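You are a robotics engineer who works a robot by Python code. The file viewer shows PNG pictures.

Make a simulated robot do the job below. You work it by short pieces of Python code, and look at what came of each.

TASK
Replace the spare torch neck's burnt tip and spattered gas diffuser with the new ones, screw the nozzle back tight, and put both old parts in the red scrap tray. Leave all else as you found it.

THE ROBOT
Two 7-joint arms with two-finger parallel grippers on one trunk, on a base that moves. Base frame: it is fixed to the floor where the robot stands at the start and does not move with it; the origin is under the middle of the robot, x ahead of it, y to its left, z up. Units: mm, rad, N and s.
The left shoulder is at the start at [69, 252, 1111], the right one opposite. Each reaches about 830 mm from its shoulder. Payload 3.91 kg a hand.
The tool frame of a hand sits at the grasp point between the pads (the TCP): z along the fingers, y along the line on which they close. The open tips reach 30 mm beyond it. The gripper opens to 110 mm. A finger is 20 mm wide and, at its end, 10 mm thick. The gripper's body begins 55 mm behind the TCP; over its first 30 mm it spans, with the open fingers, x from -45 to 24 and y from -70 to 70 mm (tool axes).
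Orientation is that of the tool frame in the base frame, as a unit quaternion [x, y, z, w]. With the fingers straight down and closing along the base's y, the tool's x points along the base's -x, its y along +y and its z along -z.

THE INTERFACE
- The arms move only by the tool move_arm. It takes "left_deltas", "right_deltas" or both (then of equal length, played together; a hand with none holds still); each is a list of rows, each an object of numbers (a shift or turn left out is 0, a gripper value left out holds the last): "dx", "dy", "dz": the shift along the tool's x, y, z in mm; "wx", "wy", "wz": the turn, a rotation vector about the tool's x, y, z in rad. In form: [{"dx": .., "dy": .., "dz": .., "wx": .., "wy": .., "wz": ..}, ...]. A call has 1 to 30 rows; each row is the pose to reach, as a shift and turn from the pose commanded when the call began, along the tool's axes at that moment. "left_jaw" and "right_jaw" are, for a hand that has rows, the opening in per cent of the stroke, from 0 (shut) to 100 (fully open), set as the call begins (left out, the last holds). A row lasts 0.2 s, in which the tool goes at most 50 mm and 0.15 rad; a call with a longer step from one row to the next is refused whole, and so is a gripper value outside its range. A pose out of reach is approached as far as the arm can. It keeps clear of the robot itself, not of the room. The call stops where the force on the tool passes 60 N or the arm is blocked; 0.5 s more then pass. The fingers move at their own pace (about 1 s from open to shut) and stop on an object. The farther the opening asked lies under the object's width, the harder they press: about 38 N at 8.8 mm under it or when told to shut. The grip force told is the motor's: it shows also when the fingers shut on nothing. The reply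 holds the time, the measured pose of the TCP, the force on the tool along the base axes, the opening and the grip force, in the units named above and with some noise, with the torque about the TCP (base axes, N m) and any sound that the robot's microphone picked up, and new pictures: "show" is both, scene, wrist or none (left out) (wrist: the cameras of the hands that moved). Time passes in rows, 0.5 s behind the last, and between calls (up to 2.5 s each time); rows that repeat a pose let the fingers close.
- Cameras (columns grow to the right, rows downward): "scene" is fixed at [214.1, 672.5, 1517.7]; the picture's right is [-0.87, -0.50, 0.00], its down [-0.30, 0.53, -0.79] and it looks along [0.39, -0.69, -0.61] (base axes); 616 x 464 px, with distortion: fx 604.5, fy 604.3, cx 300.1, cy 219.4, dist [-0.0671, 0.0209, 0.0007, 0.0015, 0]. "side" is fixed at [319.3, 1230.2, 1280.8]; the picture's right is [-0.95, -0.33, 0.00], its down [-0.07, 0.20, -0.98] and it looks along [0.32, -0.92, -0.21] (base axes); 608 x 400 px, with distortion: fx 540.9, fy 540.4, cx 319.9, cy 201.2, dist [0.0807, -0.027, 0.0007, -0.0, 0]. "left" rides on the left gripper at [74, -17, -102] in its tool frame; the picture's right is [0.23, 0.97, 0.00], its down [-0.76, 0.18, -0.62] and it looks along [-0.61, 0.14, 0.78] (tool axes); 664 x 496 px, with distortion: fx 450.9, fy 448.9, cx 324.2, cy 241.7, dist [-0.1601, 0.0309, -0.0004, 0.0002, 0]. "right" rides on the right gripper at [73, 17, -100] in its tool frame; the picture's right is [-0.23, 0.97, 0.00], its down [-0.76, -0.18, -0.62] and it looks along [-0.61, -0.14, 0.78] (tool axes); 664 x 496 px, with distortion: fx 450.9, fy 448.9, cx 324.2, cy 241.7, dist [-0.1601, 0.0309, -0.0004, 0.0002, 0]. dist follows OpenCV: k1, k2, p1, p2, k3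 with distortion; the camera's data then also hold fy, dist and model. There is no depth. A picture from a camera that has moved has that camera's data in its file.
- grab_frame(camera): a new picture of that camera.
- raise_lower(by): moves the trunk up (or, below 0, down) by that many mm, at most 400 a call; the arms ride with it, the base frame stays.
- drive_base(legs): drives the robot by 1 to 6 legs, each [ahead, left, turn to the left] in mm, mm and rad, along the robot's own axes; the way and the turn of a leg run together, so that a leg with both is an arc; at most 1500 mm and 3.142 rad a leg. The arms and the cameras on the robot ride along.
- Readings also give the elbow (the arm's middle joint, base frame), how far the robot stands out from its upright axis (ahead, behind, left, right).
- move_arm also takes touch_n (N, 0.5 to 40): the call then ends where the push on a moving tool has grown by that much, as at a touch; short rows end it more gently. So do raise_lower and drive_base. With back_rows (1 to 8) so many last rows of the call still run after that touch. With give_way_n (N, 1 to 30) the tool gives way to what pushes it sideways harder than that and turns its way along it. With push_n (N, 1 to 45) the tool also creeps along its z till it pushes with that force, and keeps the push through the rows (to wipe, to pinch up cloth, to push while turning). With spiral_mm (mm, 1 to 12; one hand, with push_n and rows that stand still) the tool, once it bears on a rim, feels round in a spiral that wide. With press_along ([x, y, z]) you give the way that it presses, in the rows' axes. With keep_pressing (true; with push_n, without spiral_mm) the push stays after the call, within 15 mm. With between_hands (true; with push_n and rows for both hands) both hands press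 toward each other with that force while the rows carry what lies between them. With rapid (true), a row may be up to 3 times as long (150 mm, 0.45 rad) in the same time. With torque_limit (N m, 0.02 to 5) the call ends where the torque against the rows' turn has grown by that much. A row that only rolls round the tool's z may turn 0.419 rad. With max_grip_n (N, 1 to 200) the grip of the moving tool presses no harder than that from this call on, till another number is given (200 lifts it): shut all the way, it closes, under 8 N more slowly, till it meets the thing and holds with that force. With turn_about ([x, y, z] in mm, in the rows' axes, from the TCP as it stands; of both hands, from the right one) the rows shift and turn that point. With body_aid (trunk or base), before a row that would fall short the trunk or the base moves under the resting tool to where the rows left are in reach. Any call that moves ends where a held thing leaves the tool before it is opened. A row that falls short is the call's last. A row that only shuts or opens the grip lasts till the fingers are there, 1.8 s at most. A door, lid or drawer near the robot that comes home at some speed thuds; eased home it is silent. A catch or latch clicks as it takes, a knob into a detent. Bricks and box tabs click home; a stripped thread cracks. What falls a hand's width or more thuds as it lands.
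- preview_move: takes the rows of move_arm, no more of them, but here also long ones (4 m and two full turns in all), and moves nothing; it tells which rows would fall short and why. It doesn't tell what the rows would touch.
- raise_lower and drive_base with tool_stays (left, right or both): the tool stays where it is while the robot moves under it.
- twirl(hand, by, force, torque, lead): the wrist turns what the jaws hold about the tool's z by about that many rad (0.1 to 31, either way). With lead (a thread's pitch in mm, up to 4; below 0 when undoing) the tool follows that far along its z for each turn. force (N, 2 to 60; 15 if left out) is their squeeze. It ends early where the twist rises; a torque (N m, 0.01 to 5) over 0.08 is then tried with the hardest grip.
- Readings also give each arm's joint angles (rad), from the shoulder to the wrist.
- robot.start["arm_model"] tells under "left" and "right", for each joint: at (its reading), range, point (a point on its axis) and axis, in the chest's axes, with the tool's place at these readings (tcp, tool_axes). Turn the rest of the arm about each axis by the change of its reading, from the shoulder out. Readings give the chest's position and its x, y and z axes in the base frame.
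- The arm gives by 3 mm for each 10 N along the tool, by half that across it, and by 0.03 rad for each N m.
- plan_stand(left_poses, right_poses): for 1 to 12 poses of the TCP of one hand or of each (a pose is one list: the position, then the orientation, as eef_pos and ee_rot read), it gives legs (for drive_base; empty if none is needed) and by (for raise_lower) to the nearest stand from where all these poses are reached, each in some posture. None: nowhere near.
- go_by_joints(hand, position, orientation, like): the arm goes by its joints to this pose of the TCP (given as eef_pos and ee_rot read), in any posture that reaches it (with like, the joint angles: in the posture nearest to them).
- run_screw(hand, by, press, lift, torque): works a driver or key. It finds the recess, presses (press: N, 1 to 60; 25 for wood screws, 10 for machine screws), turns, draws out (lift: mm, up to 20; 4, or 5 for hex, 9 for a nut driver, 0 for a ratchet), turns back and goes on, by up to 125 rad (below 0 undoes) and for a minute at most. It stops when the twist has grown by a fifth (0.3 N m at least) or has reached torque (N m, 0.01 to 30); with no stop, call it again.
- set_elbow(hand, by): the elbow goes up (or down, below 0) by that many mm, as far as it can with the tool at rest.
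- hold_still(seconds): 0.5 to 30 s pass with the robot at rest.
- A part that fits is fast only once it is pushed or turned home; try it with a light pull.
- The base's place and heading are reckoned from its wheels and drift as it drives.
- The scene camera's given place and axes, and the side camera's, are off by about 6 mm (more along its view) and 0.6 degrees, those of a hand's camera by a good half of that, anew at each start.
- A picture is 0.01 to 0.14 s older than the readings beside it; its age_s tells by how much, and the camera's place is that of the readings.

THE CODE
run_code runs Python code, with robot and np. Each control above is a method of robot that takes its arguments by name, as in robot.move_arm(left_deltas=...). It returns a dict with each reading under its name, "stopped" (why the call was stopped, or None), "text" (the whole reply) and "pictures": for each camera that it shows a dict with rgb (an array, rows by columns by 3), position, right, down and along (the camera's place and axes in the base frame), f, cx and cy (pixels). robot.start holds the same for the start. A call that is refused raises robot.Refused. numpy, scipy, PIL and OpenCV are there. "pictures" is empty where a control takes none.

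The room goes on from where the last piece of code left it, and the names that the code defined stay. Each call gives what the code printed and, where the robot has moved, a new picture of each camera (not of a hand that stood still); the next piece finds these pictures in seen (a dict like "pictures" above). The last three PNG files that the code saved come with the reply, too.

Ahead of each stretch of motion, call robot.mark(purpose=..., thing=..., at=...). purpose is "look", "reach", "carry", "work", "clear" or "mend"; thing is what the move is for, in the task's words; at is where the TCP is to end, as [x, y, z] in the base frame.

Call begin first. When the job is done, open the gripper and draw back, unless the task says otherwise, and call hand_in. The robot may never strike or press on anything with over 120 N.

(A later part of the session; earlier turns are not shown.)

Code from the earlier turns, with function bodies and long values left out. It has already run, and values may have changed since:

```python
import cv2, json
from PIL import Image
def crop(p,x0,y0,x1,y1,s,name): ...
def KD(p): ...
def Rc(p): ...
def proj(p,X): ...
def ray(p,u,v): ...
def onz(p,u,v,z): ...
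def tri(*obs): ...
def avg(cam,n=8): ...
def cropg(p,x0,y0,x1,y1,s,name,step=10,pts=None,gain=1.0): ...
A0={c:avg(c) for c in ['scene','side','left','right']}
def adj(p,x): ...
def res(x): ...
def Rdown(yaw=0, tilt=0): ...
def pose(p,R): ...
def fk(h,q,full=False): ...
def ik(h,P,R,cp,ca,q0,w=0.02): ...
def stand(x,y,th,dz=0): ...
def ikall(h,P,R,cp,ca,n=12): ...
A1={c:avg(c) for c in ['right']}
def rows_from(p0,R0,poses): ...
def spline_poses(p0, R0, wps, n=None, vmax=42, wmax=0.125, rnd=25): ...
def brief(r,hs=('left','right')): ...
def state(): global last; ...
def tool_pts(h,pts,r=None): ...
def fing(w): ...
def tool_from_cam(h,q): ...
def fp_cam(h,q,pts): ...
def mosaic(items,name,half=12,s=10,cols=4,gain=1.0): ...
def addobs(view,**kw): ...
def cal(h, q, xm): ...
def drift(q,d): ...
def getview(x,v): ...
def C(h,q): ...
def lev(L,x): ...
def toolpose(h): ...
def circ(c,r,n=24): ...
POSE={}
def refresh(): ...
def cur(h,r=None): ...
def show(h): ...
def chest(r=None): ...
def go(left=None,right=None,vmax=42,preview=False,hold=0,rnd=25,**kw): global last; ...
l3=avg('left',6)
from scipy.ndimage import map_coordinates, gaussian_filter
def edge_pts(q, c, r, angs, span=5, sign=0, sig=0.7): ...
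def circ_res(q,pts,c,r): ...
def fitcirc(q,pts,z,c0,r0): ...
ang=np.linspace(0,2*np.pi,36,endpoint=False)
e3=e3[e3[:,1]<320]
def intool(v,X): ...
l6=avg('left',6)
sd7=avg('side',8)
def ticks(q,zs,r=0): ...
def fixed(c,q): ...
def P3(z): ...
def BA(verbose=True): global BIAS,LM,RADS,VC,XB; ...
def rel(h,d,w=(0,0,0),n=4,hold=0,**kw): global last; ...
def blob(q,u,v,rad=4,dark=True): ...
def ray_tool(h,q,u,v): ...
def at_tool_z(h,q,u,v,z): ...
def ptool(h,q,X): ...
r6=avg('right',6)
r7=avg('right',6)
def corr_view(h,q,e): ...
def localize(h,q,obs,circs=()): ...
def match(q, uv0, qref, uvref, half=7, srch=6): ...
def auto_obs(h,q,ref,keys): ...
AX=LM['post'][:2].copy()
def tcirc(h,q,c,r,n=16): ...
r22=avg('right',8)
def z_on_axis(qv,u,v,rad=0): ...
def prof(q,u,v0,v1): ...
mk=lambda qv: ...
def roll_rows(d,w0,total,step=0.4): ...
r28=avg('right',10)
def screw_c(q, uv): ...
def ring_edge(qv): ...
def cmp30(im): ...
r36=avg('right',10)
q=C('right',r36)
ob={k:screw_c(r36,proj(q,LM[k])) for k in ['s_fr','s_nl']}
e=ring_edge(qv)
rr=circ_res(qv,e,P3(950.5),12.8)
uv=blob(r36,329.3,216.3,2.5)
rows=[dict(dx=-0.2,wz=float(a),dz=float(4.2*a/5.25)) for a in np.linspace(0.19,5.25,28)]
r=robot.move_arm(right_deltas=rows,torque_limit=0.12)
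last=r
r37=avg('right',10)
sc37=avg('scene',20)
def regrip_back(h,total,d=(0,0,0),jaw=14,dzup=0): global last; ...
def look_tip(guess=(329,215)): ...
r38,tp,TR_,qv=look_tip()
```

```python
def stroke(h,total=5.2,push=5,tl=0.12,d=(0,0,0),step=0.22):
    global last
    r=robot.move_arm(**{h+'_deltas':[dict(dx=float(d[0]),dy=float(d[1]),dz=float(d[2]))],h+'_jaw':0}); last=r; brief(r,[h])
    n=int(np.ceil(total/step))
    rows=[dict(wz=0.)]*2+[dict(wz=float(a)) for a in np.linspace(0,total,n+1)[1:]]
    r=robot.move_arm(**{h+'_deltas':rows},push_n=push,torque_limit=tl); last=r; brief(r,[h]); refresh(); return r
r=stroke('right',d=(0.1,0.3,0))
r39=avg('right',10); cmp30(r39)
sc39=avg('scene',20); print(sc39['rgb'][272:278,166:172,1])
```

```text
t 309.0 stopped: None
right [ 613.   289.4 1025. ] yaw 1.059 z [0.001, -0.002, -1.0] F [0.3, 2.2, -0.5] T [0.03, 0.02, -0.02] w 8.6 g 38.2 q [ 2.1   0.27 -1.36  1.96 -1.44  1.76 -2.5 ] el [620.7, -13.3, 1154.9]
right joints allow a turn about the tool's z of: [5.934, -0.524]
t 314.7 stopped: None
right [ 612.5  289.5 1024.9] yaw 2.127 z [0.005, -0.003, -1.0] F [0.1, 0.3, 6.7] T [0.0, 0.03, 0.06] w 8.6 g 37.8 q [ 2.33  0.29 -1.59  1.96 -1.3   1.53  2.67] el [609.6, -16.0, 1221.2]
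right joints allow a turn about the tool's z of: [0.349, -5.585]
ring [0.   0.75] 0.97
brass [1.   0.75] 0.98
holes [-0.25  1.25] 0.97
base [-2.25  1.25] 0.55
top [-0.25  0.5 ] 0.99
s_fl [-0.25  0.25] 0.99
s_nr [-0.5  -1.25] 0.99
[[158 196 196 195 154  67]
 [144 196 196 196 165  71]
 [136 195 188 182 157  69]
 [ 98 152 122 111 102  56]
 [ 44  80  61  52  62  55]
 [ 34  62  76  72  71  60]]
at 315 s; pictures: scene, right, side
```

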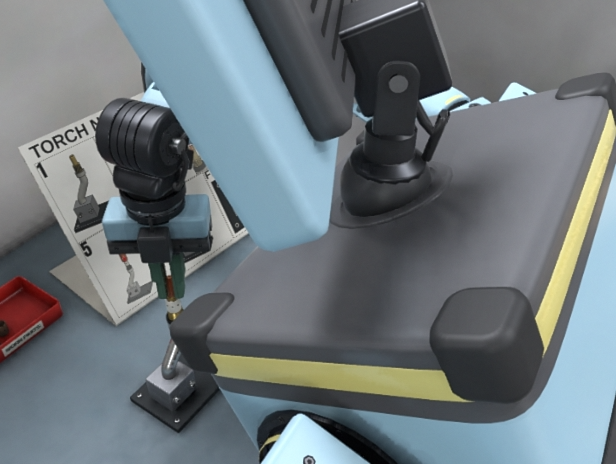

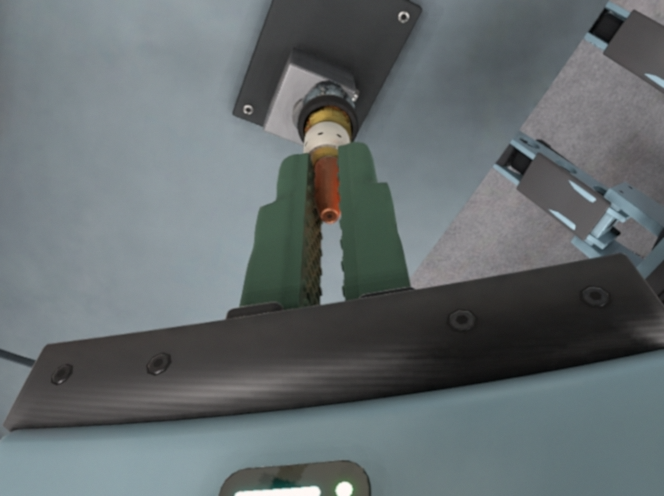

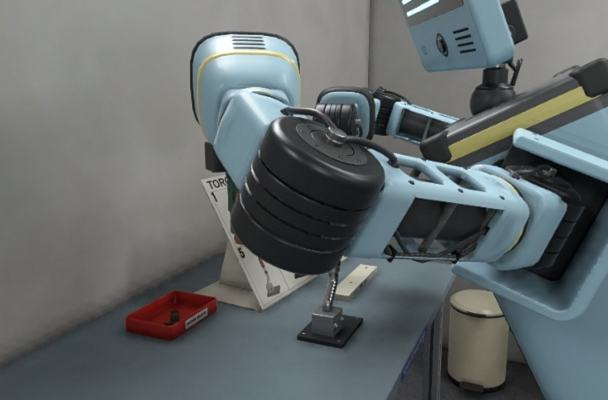

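```python
regrip_back('right',5.2,d=(0,0,-2.5))
r40,tp,TR_,qv=look_tip()
d=TR_.inv().apply(LM['post']-tp)
r=stroke('right',d=(d[0]*0.7,d[1]*0.7,0),push=6)
r41=avg('right',10); cmp30(r41)
sc41=avg('scene',20); print(sc41['rgb'][272:278,166:172,1])
```

```text
t 318.8 stopped: None
right [ 611.2  290.5 1026.8] yaw 1.057 z [0.001, -0.002, -1.0] F [-0.8, -0.3, -0.3] T [-0.01, -0.01, 0.0] w 15.8 g 0.0 q [ 2.15  0.27 -1.39  1.96 -1.4   1.73 -2.5 ] el [622.5, -14.1, 1164.0]
right joints allow a turn about the tool's z of: [5.934, -0.524]
corr [-0.04 -0.97  0.15 -1.2   0.13 -0.42] res [-0.5 -0.5  0.2  0.2]
tool [ 611.18  289.44 1026.75] [0.0011, -0.0024, -1.0] post in tool [-0.57 -1.15 34.11] (np.float64(327.0), np.float64(214.3)) (np.float64(1021.39), np.float64(-0.39)) ring -0.43 1.24 -0.86
t 319.3 stopped: None
right [ 611.2  289.8 1026.3] yaw 1.057 z [0.001, -0.002, -1.0] F [0.3, -0.1, 0.1] T [-0.01, 0.04, -0.01] w 8.1 g 38.3 q [ 2.15  0.27 -1.39  1.96 -1.4   1.73 -2.5 ] el [622.1, -17.5, 1167.6]
right joints allow a turn about the tool's z of: [5.934, -0.524]
t 325.0 stopped: None
right [ 611.1  290.2 1025.9] yaw 2.138 z [0.008, -0.007, -1.0] F [-1.0, 0.0, 7.8] T [-0.02, 0.02, 0.02] w 8.6 g 38.5 q [ 2.43  0.28 -1.67  1.96 -1.24  1.45  2.63] el [599.9, -14.3, 1245.5]
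right joints allow a turn about the tool's z of: [0.698, -5.585]
ring [3.75 0.5 ] 0.94
brass [3.25 0.5 ] 0.98
holes [2.5  0.25] 0.97
base [-0.25  0.25] 0.74
top [ 0.   -0.75] 1.0
s_fl [1.5 0. ] 0.99
s_nr [1.5 0. ] 0.98
[[197 197 198 188  78  46]
 [195 199 198 187  80  47]
 [169 196 186 181  96  52]
 [114 133 115 120  89  56]
 [ 62  69  53  70  65  51]
 [ 57  84  97 102  74  53]]
at 325 s; pictures: scene, side, a.png
```

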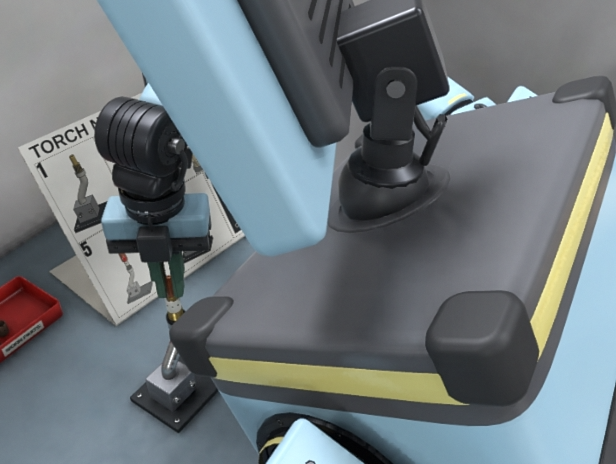

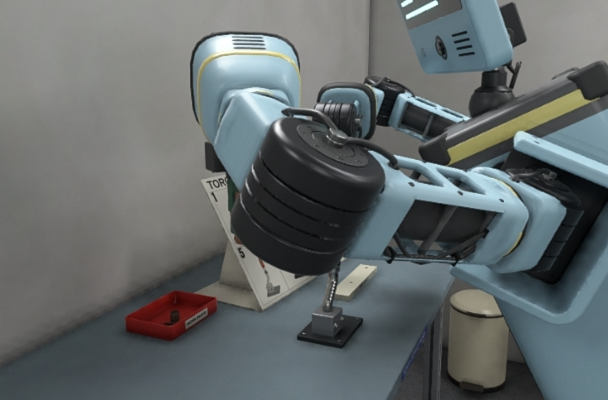

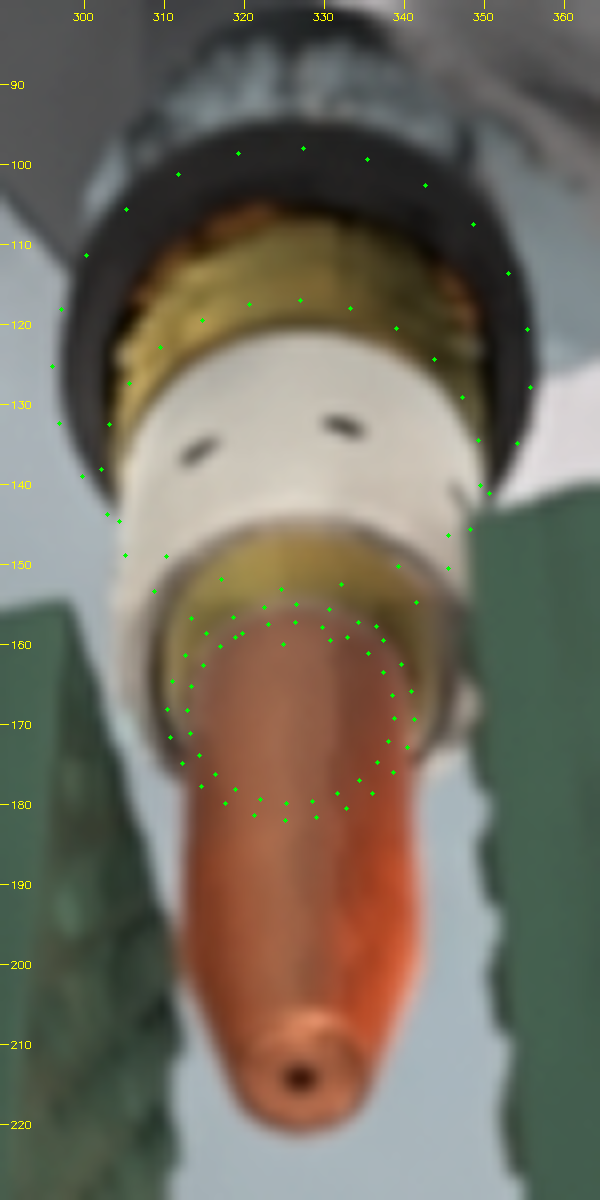

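```python
cropg(A1['right'],0,255,90,385,8,'a.png',step=0)
big=avg('scene',30)
cropg(A0['scene'],205,70,260,160,11,'b.png',step=0)
a=np.hstack([im['rgb'][135:170,312:345] for im in (r22,r7,r6,r28)])
Image.fromarray(cv2.resize((a*1.8).clip(0,255).astype(np.uint8),None,fx=11,fy=11,interpolation=cv2.INTER_LANCZOS4)).save('c.png')
```

```text
at 325 s; pictures: a.png, b.png, c.png
```

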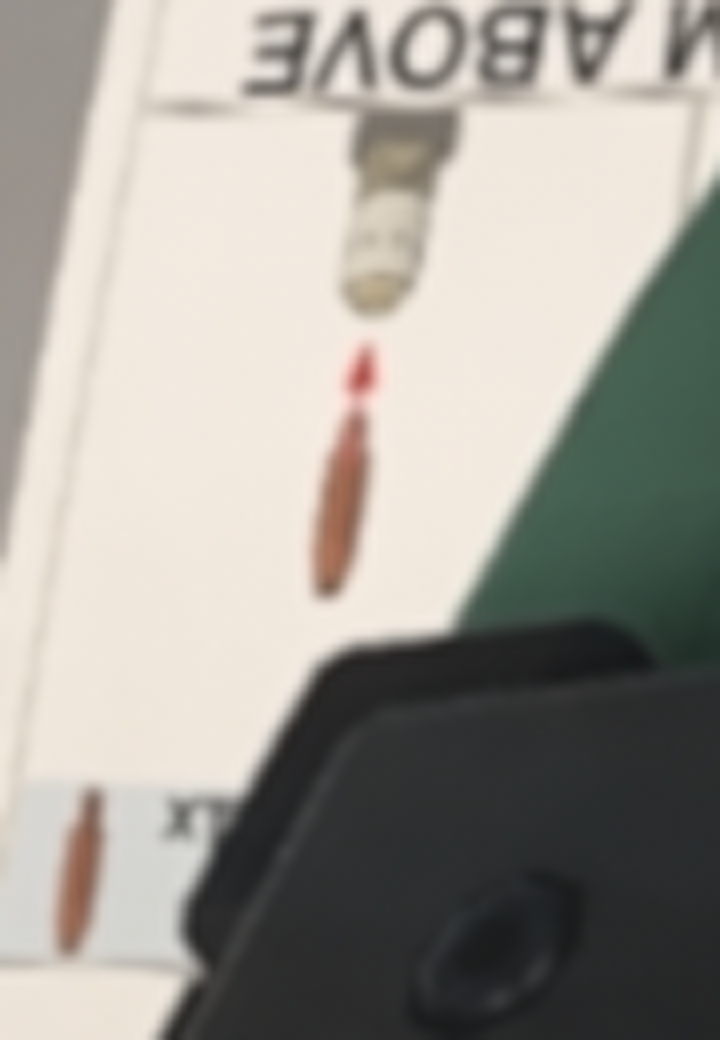

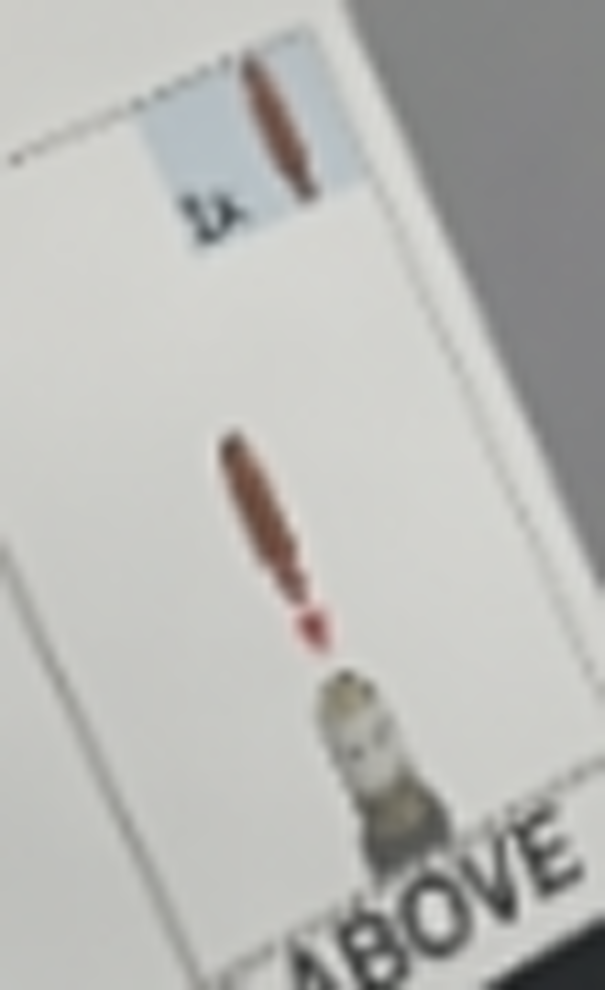

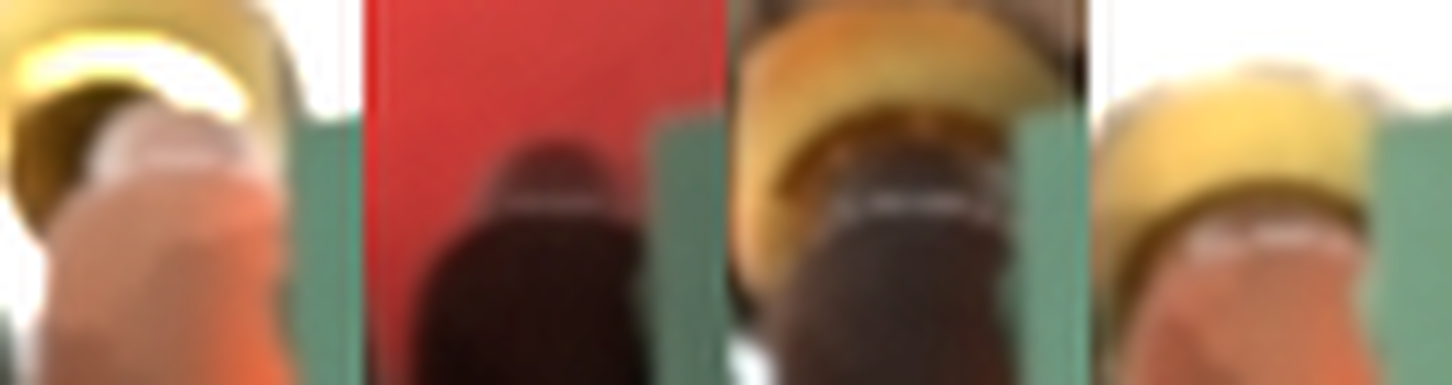

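```python
robot.mark(purpose='work',thing='new tip',at=[612.5,289.3,1026])
r=robot.move_arm(right_deltas=[dict(dz=-2.0,dy=0.3),dict(dz=-3.0,dy=0.9)]); last=r; brief(r,['right']); refresh()
r42=avg('right',10); cmp30(r42)
```

```text
t 325.4 stopped: None
right [ 611.   288.9 1026.2] yaw 2.138 z [0.006, -0.006, -1.0] F [1.4, 0.3, -0.5] T [-0.01, 0.0, -0.01] w 8.6 g 38.4 q [ 2.43  0.28 -1.67  1.96 -1.24  1.45  2.64] el [599.9, -14.3, 1245.5]
right joints allow a turn about the tool's z of: [0.698, -5.585]
ring [0.25 1.  ] 0.96
brass [0.75 1.25] 0.99
holes [0.75 1.  ] 0.98
base [-2.5  1.5] 0.59
top [ 0.   -0.75] 0.99
s_fl [0.5  0.75] 0.99
s_nr [-0.25  0.  ] 0.98
at 325 s; pictures: scene, side
```

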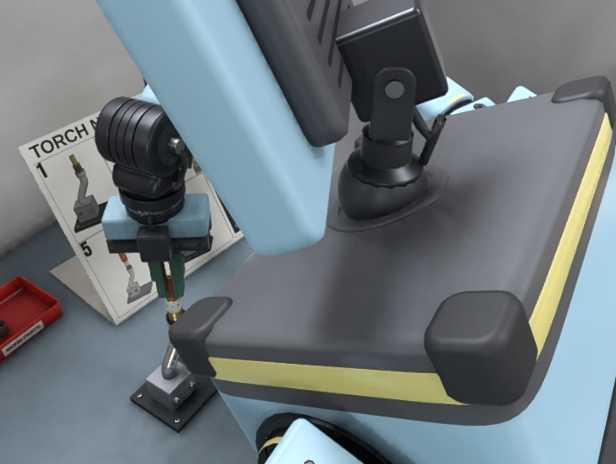

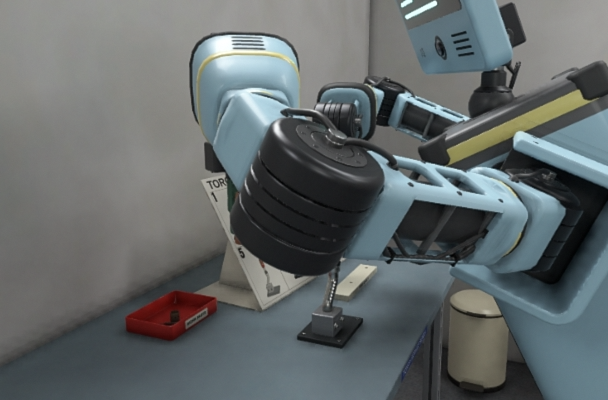

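```python
robot.mark(purpose='clear',thing='new tip',at=[600,10,1100])
r=robot.move_arm(right_deltas=[{}],right_jaw=24); last=r; brief(r,['right']); refresh()
r43=avg('right',8)
p0,R0=POSE['right']
NL=LM['post']-BIAS; print(NL)
wr=[(p0+[0,0,55],R0),([600,10,1100],R0)]
wl=[([620,380,1110],Rdown(0.92)),([NL[0],NL[1],1100],Rdown(0.92)),([NL[0],NL[1],1073],Rdown(0.92))]
go(left=wl,right=wr,preview=True)
robot.mark(purpose='carry',thing='nozzle',at=[float(NL[0]),float(NL[1]),1004])
go(left=wl,right=wr,vmax=32,rnd=20)
```

```text
t 326.0 stopped: None
right [ 612.1  289.3 1027.6] yaw 2.138 z [0.007, -0.004, -1.0] F [0.0, -0.5, 0.0] T [0.02, -0.01, 0.02] w 26.6 g 0.0 q [ 2.43  0.28 -1.67  1.96 -1.24  1.45  2.63] el [602.3, -15.0, 1247.9]
right joints allow a turn about the tool's z of: [0.698, -5.585]
[612.88 290.47 992.52]
11 every row is in reach
t 329.5 stopped: None
left [ 611.3  290.7 1072.1] yaw 0.920 z [0.004, 0.002, -1.0] F [-0.3, -0.2, -1.4] T [0.01, -0.01, 0.0] w 25.4 g 37.1 q [ 2.38  0.23 -1.51  1.87  1.92 -1.6   2.58] el [610.7, 599.4, 1246.0]
right [ 601.3   10.5 1097.9] yaw 2.138 z [0.007, -0.004, -1.0] F [-0.6, 0.0, 0.9] T [-0.01, 0.02, -0.01] w 26.6 g 0.0 q [ 2.5   1.14 -1.56  2.2  -1.16  1.8   2.1 ] el [441.6, -241.3, 1205.6]
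left joints allow a turn about the tool's z of: [5.585, -0.698]
right joints allow a turn about the tool's z of: [0.873, -5.061]
left cam-pose [ 612.21  292.92 1071.38] yaw 0.919 z [0.0019, -0.0011, -1.0]
right cam-pose [ 602.15    9.45 1098.52] yaw 2.139 z [0.0055, -0.0048, -1.0]
at 329 s; pictures: scene, right, left, side
```

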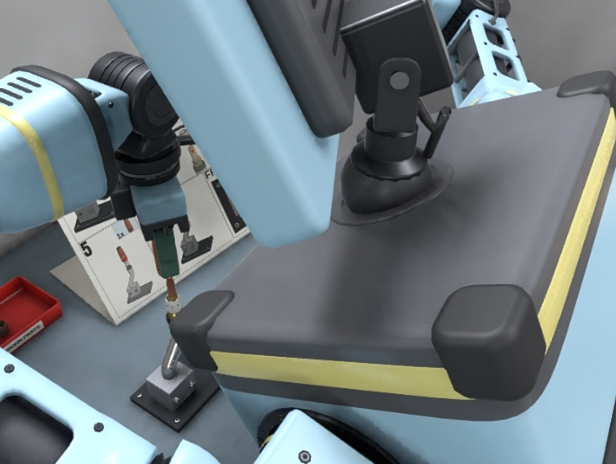

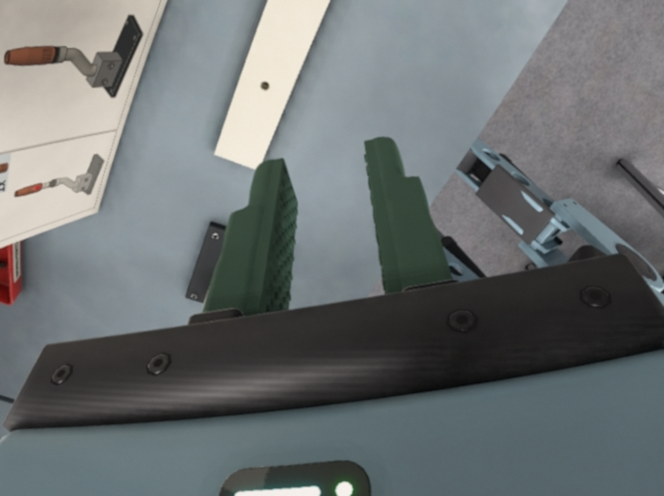

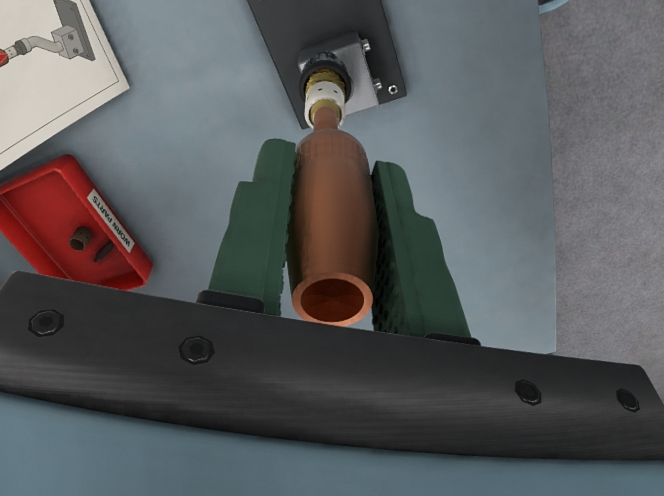

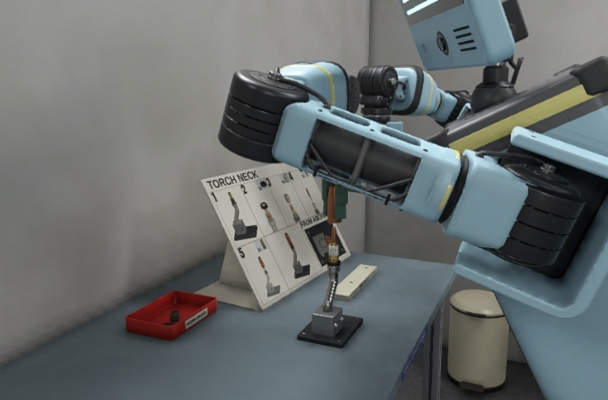

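```python
sd44=avg('side',24); l8=avg('left',10); q=C('left',l8)
a=np.hstack([im['rgb'][212:275,318:348] for im in (sd7,sd44)])
Image.fromarray(cv2.resize((a*1.4).clip(0,255).astype(np.uint8),None,fx=14,fy=14,interpolation=cv2.INTER_CUBIC)).save('a.png')
for im in (sd7,sd44): print(im['rgb'][224:230,331:337,2].T)
cropg(l8,55,215,130,275,12,'b.png',gain=2.0,step=0)
ob={'s_nl':screw_c(l8,proj(q,LM['s_nl']))}; print(ob,proj(q,LM['s_nl']))
# ring as seen now
tp,TR_,qv=localize('left',l8,ob)
e=ring_edge(qv); 
tp,TR_,qv=localize('left',l8,ob,[(e,P3(950.5),12.6,0.5)])
print('tool',tp,TR_.as_matrix()[:,2].round(4).tolist(),'axis in tool',TR_.inv().apply(P3(1022)-tp),TR_.inv().apply(P3(965)-tp))
cropg(l8,285,30,375,160,8,'c.png',pts=np.r_[mk(qv),e])
for nm,uv,hf in [('rim',(331,280),10),('bottom',(331,135),10)]:
    m,mx=match(l8,uv,l6,uv,half=hf,srch=4); print(nm,m-uv,round(mx,2))
```

```text
[[ 30  24  27  30  30  29]
 [ 74  49  39  34  25  22]
 [137 123  98  50  24  16]
 [142 148 142  62  17  14]
 [142 151 146 100  68  62]
 [121 133 149 153 148 141]]
[[ 30  25  25  29  28  34]
 [ 73  51  40  53  42  42]
 [143 129  97  77  58  44]
 [149 155 134  74  70  64]
 [149 157 143  94  71  61]
 [123 134 146 148 137 124]]
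{'s_nl': (np.float64(392.38), np.float64(89.18))} [393.01  85.44]
corr [-1.04 -2.   -0.15 -1.66  1.14  0.47] res [ 0.2 -0.6]
corr [-1.38 -2.05 -0.57 -1.17  0.5  -0.02] res [-0.2 -0.2]
tool [ 610.83  290.87 1070.81] [0.0014, -0.0023, -1.0] axis in tool [ 0.2  -2.16 48.82] [  0.15  -2.02 105.82]
rim [-4.    0.75] 0.8
bottom [-4.    0.75] 0.5
at 329 s; pictures: a.png, b.png, c.png
```

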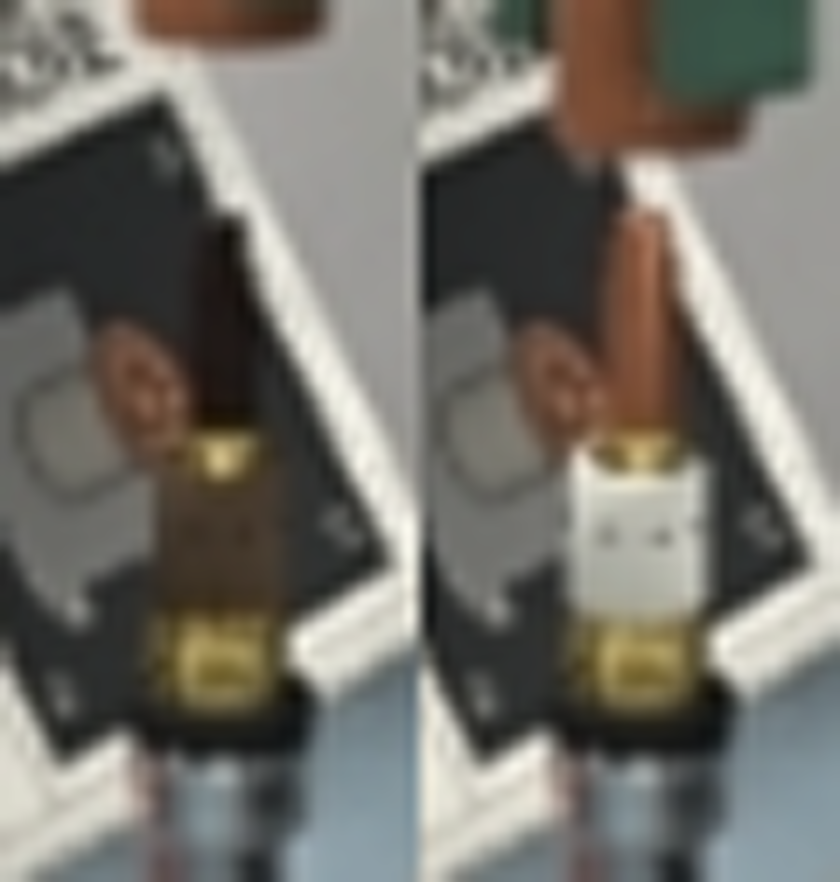

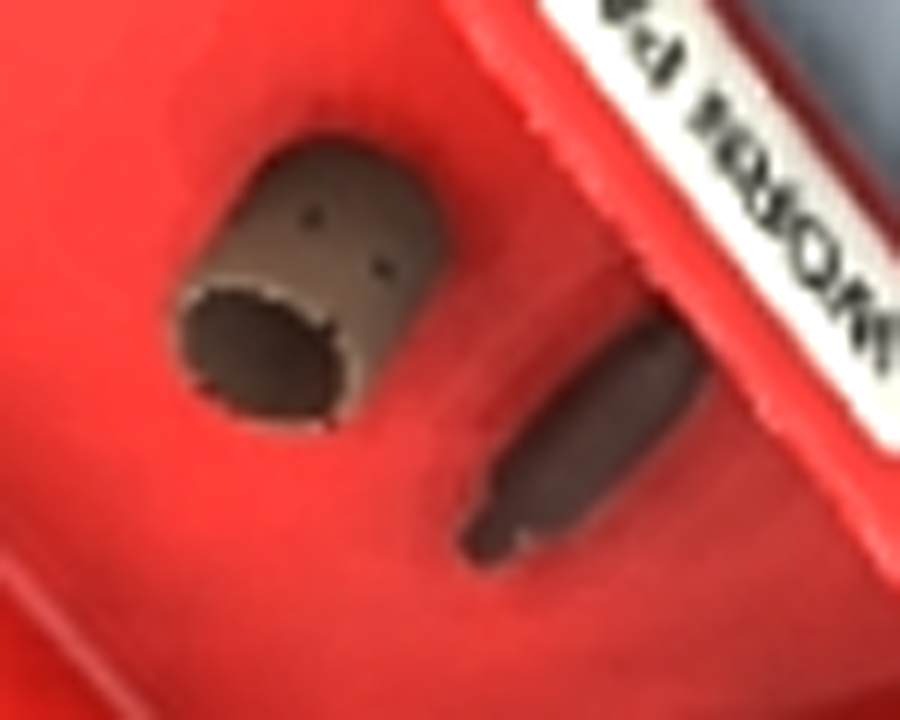

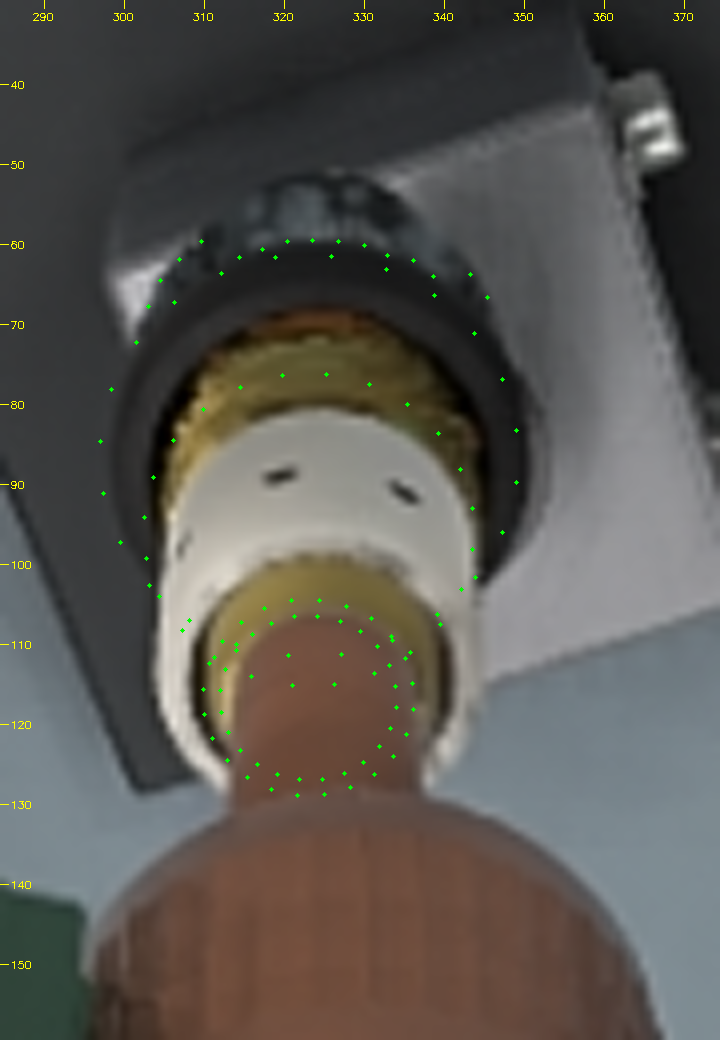

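```python
def tool_cam(h,q):
    c=C(h,q); p,R=tool_from_cam(h,q); o=dict(c); Rm=R.as_matrix()
    o['position']=Rm.T@(c['position']-p); o['right'],o['down'],o['along']=Rc(c)@Rm; return o
qt=tool_cam('left',l8)
e=edge_pts(qt,np.array([0,0.3,-27.9]),7.4,ang,3,+1); e=e[e[:,1]<319]
for z in (-28.5,-27.9,-27.3): print(fitcirc(qt,e,z,[0,0],7.4))
eb=edge_pts(qt,np.array([0,0.5,39.5]),12.6,-0.22+np.r_[np.linspace(-1.2,-0.55,7),np.linspace(0.45,1.3,8)],4,0)
for z in (38.5,39.5,40.5): print(fitcirc(qt,eb,z,[0,0],12.6))
cropg(l8,280,115,385,335,5,'a.png',pts=np.r_[e,eb])
qt3=tool_cam('left',l3); print(fitcirc(qt3,e3,-27.9,[0,0],7.4))
```

```text
(array([  0.83,  -0.28, -28.5 ]), np.float64(7.307568573751099), np.float64(0.10415786673992367))
(array([  0.23,  -0.12, -27.9 ]), np.float64(7.368020662046461), np.float64(0.10415786675092883))
(array([ -0.38,   0.04, -27.3 ]), np.float64(7.4284727502955645), np.float64(0.10415786675109728))
(array([ 0.37, -0.04, 38.5 ]), np.float64(12.992983539937217), np.float64(0.7655018365056543))
(array([-0.16,  0.1 , 39.5 ]), np.float64(13.086103751275445), np.float64(0.7655018382710618))
(array([-0.69,  0.24, 40.5 ]), np.float64(13.179223899538195), np.float64(0.7655018360506773))
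(array([ -0.11,  -0.34, -27.9 ]), np.float64(7.394320588477038), np.float64(0.8283042538965344))
at 329 s; pictures: a.png
```

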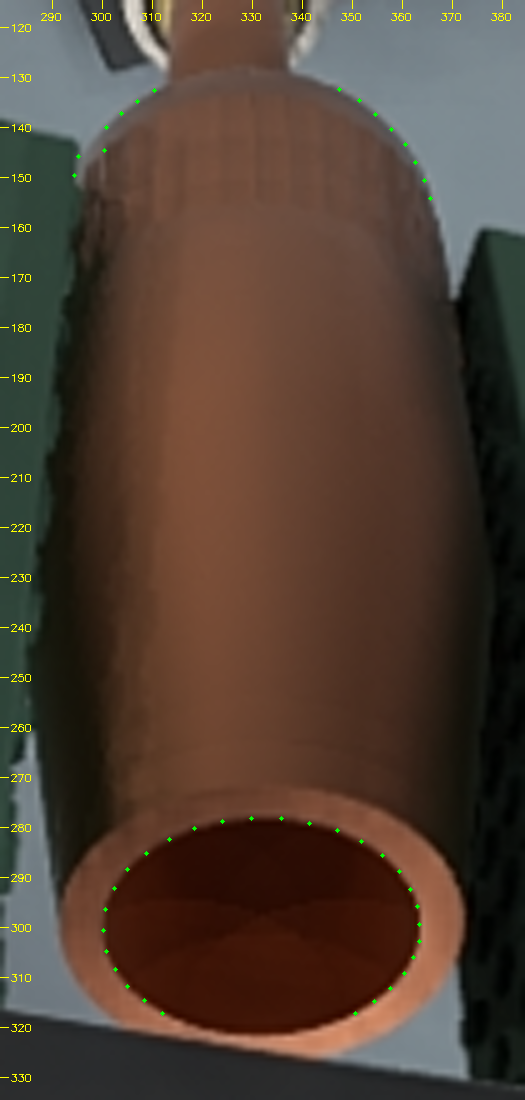

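```python
rel('left',[0.2,-1.5,39],n=7,touch_n=5)
l9=avg('left',10); q=C('left',l9)
ob={k:screw_c(l9,proj(q,LM[k])) for k in ['s_nl','s_fr'] if 8<proj(q,LM[k])[1]}; print(ob)
tp,TR_,qv=localize('left',l9,ob)
e=edge_pts(qv,P3(950.5),12.7,np.arctan2(*(qv['position'][:2]-AX)[::-1])+np.linspace(-0.45,0.45,9),3,+1)
print('tool',tp,TR_.as_matrix()[:,2].round(4).tolist(),'axis in tool',TR_.inv().apply(P3(990)-tp),circ_res(qv,e,P3(950.5),12.8))
cropg(l9,285,50,375,180,8,'c.png',pts=np.r_[mk(qv)])
```

```text
t 331.6 stopped: None
left [ 611.4  288.8 1035. ] yaw 0.920 z [0.001, 0.003, -1.0] F [0.1, -0.2, -0.6] T [0.0, -0.02, 0.01] w 25.4 g 37.6 q [ 2.32  0.23 -1.56  1.9   1.84 -1.55  2.6 ] el [616.1, 598.1, 1220.0]
left joints allow a turn about the tool's z of: [5.585, -0.698]
left cam-pose [ 612.59  290.33 1034.99] yaw 0.917 z [0.0013, 0.0007, -1.0]
{'s_nl': (np.float64(400.56), np.float64(108.02))}
corr [-0.81 -1.63 -0.06 -0.83  0.64  0.32] res [ 0.1 -0.3]
tool [ 611.78  288.7  1034.93] [0.0006, -0.0002, -1.0] axis in tool [-0.9  -0.18 44.93] [-0.03  0.18 -0.35 -0.14 -0.14 -0.24 -0.14 -0.45 -0.56]
at 332 s; pictures: scene, left, side, c.png
```

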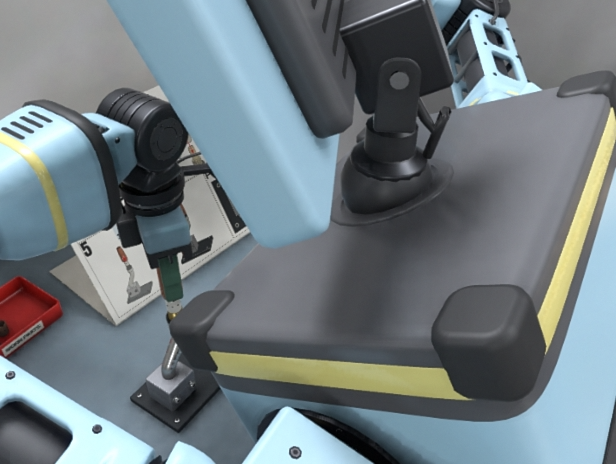

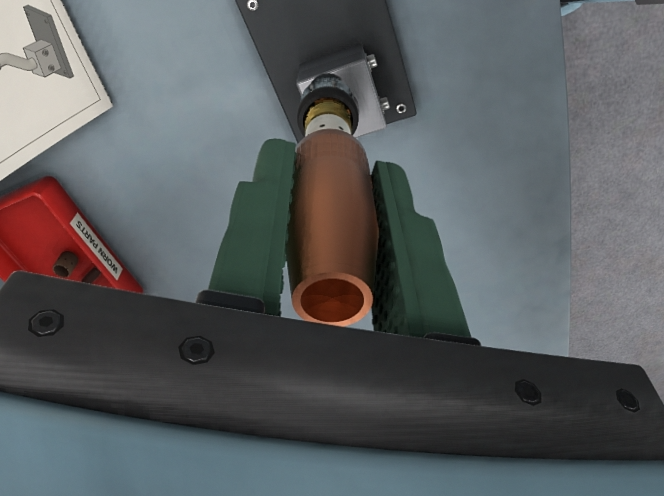

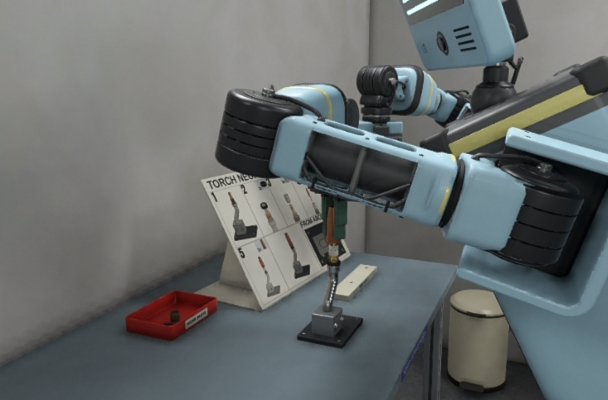

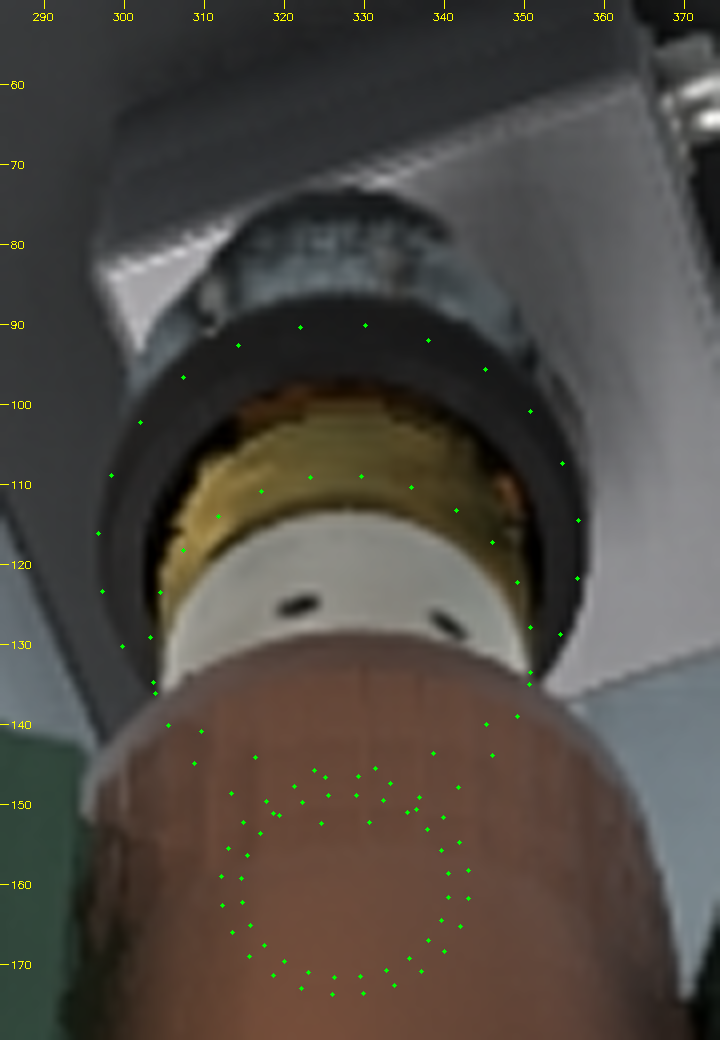

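```python
rows=[dict(dx=-0.7,dy=0.,dz=float(z)) for z in np.arange(3,37,3)]
r=robot.move_arm(left_deltas=rows,touch_n=4); last=r; brief(r,['left']); refresh(); show('left')
l10=avg('left',10); q=C('left',l10)
ob={k:screw_c(l10,proj(q,LM[k])) for k in ['s_nl','s_fr'] if 8<proj(q,LM[k])[1]}; print(ob)
tp,TR_,qv=localize('left',l10,ob)
print('tool',tp,TR_.as_matrix()[:,2].round(4).tolist(),'axis in tool',TR_.inv().apply(P3(965)-tp))
a=np.hstack([im['rgb'][85:335,280:385] for im in (l6,l10)])
Image.fromarray(cv2.resize((a*1.3).clip(0,255).astype(np.uint8),None,fx=5,fy=5,interpolation=cv2.INTER_CUBIC)).save('a.png')
```

```text
t 334.6 stopped: stopped in row 12 (left hand): the force on the tool changed by as much as was asked; the commanded pose now lies on the row's line, as far along as the tool got
left [ 613.2  290.1 1002.9] yaw 0.920 z [0.005, 0.003, -1.0] F [-1.2, 0.1, 0.4] T [0.06, -0.05, 0.0] w 25.4 g 37.5 q [ 2.3   0.23 -1.63  1.93  1.8  -1.49  2.61] el [620.2, 598.5, 1213.8]
left joints allow a turn about the tool's z of: [5.585, -0.698]
stopped in row 12 (left hand): the force on the tool changed by as much as was asked; the commanded pose now lies on the row's line, as far along as the tool got
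left cam-pose [ 611.99  290.42 1004.02] yaw 0.920 z [0.004, 0.0028, -1.0]
{'s_nl': (np.float64(408.4), np.float64(124.75)), 's_fr': (np.float64(245.36), np.float64(12.11))}
corr [-0.01 -1.36 -0.36 -0.46 -0.6  -0.23] res [-0.6 -0.3  0.4  0.2]
tool [ 611.98  289.06 1003.66] [0.0046, 0.0023, -1.0] axis in tool [-0.31 -0.19 38.66]
at 335 s; pictures: scene, left, side, a.png
```

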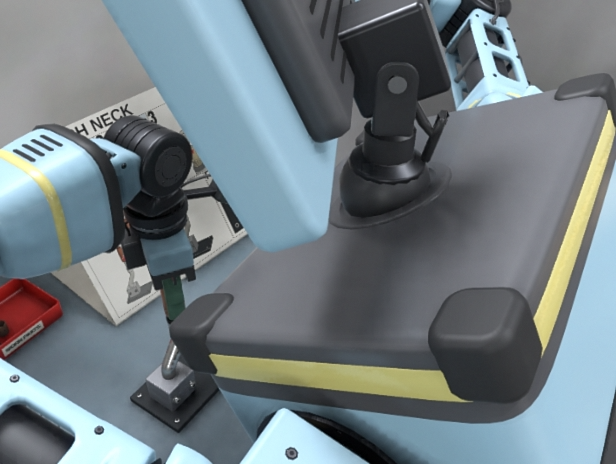

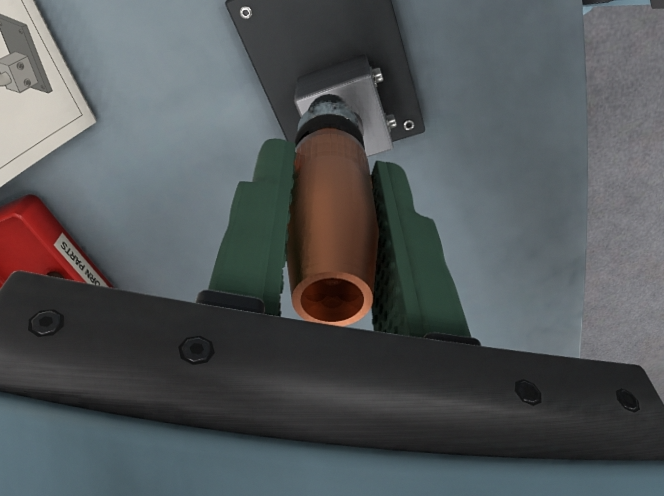

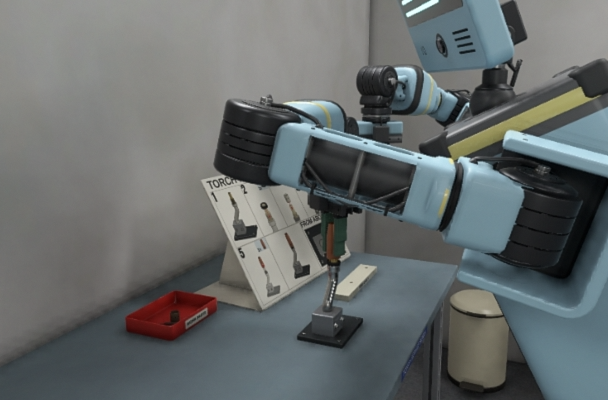

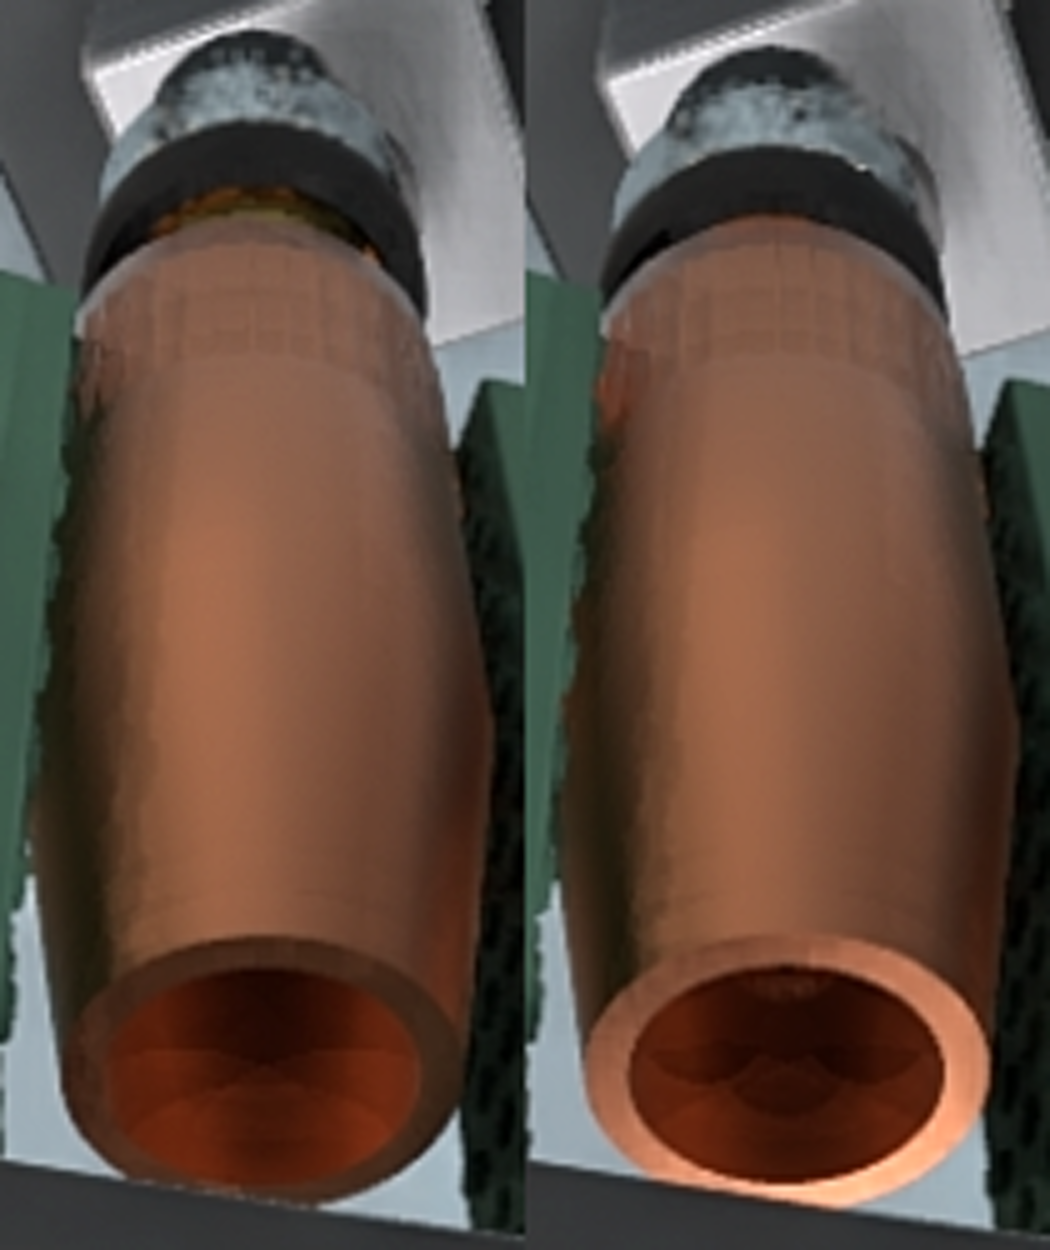

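```python
robot.mark(purpose='work',thing='nozzle',at=[612.9,290.4,996])
rows=[dict(wz=0.)]*2+[dict(wz=float(a)) for a in np.linspace(0,5.2,21)[1:]]
r=robot.move_arm(left_deltas=rows,push_n=5,torque_limit=0.3); last=r; brief(r,['left']); refresh(); show('left')
l11=avg('left',10); q=C('left',l11)
ob={k:screw_c(l11,proj(q,LM[k])) for k in ['s_nl','s_fr','s_nr','s_fl'] if 8<proj(q,LM[k])[1]<130 and abs(proj(q,LM[k])[0]-330)>50}; print(ob)
tp,TR_,qv=localize('left',l11,ob)
print('tool',tp,TR_.as_matrix()[:,2].round(4).tolist(),'axis in tool',TR_.inv().apply(P3(965)-tp))
a=np.hstack([im['rgb'][85:335,280:385] for im in (l10,l11)])
Image.fromarray(cv2.resize((a*1.3).clip(0,255).astype(np.uint8),None,fx=5,fy=5,interpolation=cv2.INTER_CUBIC)).save('a.png')
```

```text
t 339.5 stopped: None
left [ 613.5  290.2 1001.6] yaw 1.998 z [-0.001, 0.003, -1.0] F [0.1, 1.6, 3.9] T [-0.01, 0.03, -0.01] w 25.4 g 37.0 q [ 2.01  0.2  -1.35  1.93  1.61 -1.79 -2.56] el [632.3, 589.4, 1123.9]
left joints allow a turn about the tool's z of: [0.349, -5.585]
left cam-pose [ 613.12  291.25 1001.33] yaw 2.001 z [-0.0015, 0.001, -1.0]
{'s_nr': (np.float64(416.18), np.float64(47.41)), 's_fl': (np.float64(219.61), np.float64(91.29))}
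corr [-0.64 -1.57 -0.3  -0.59  0.37  0.33] res [-0.3 -0.1  0.6 -0. ]
tool [ 612.48  289.68 1001.03] [-0.0019, 0.0004, -1.0] axis in tool [ 0.4   0.1  36.03]
at 339 s; pictures: scene, left, side, a.png
```

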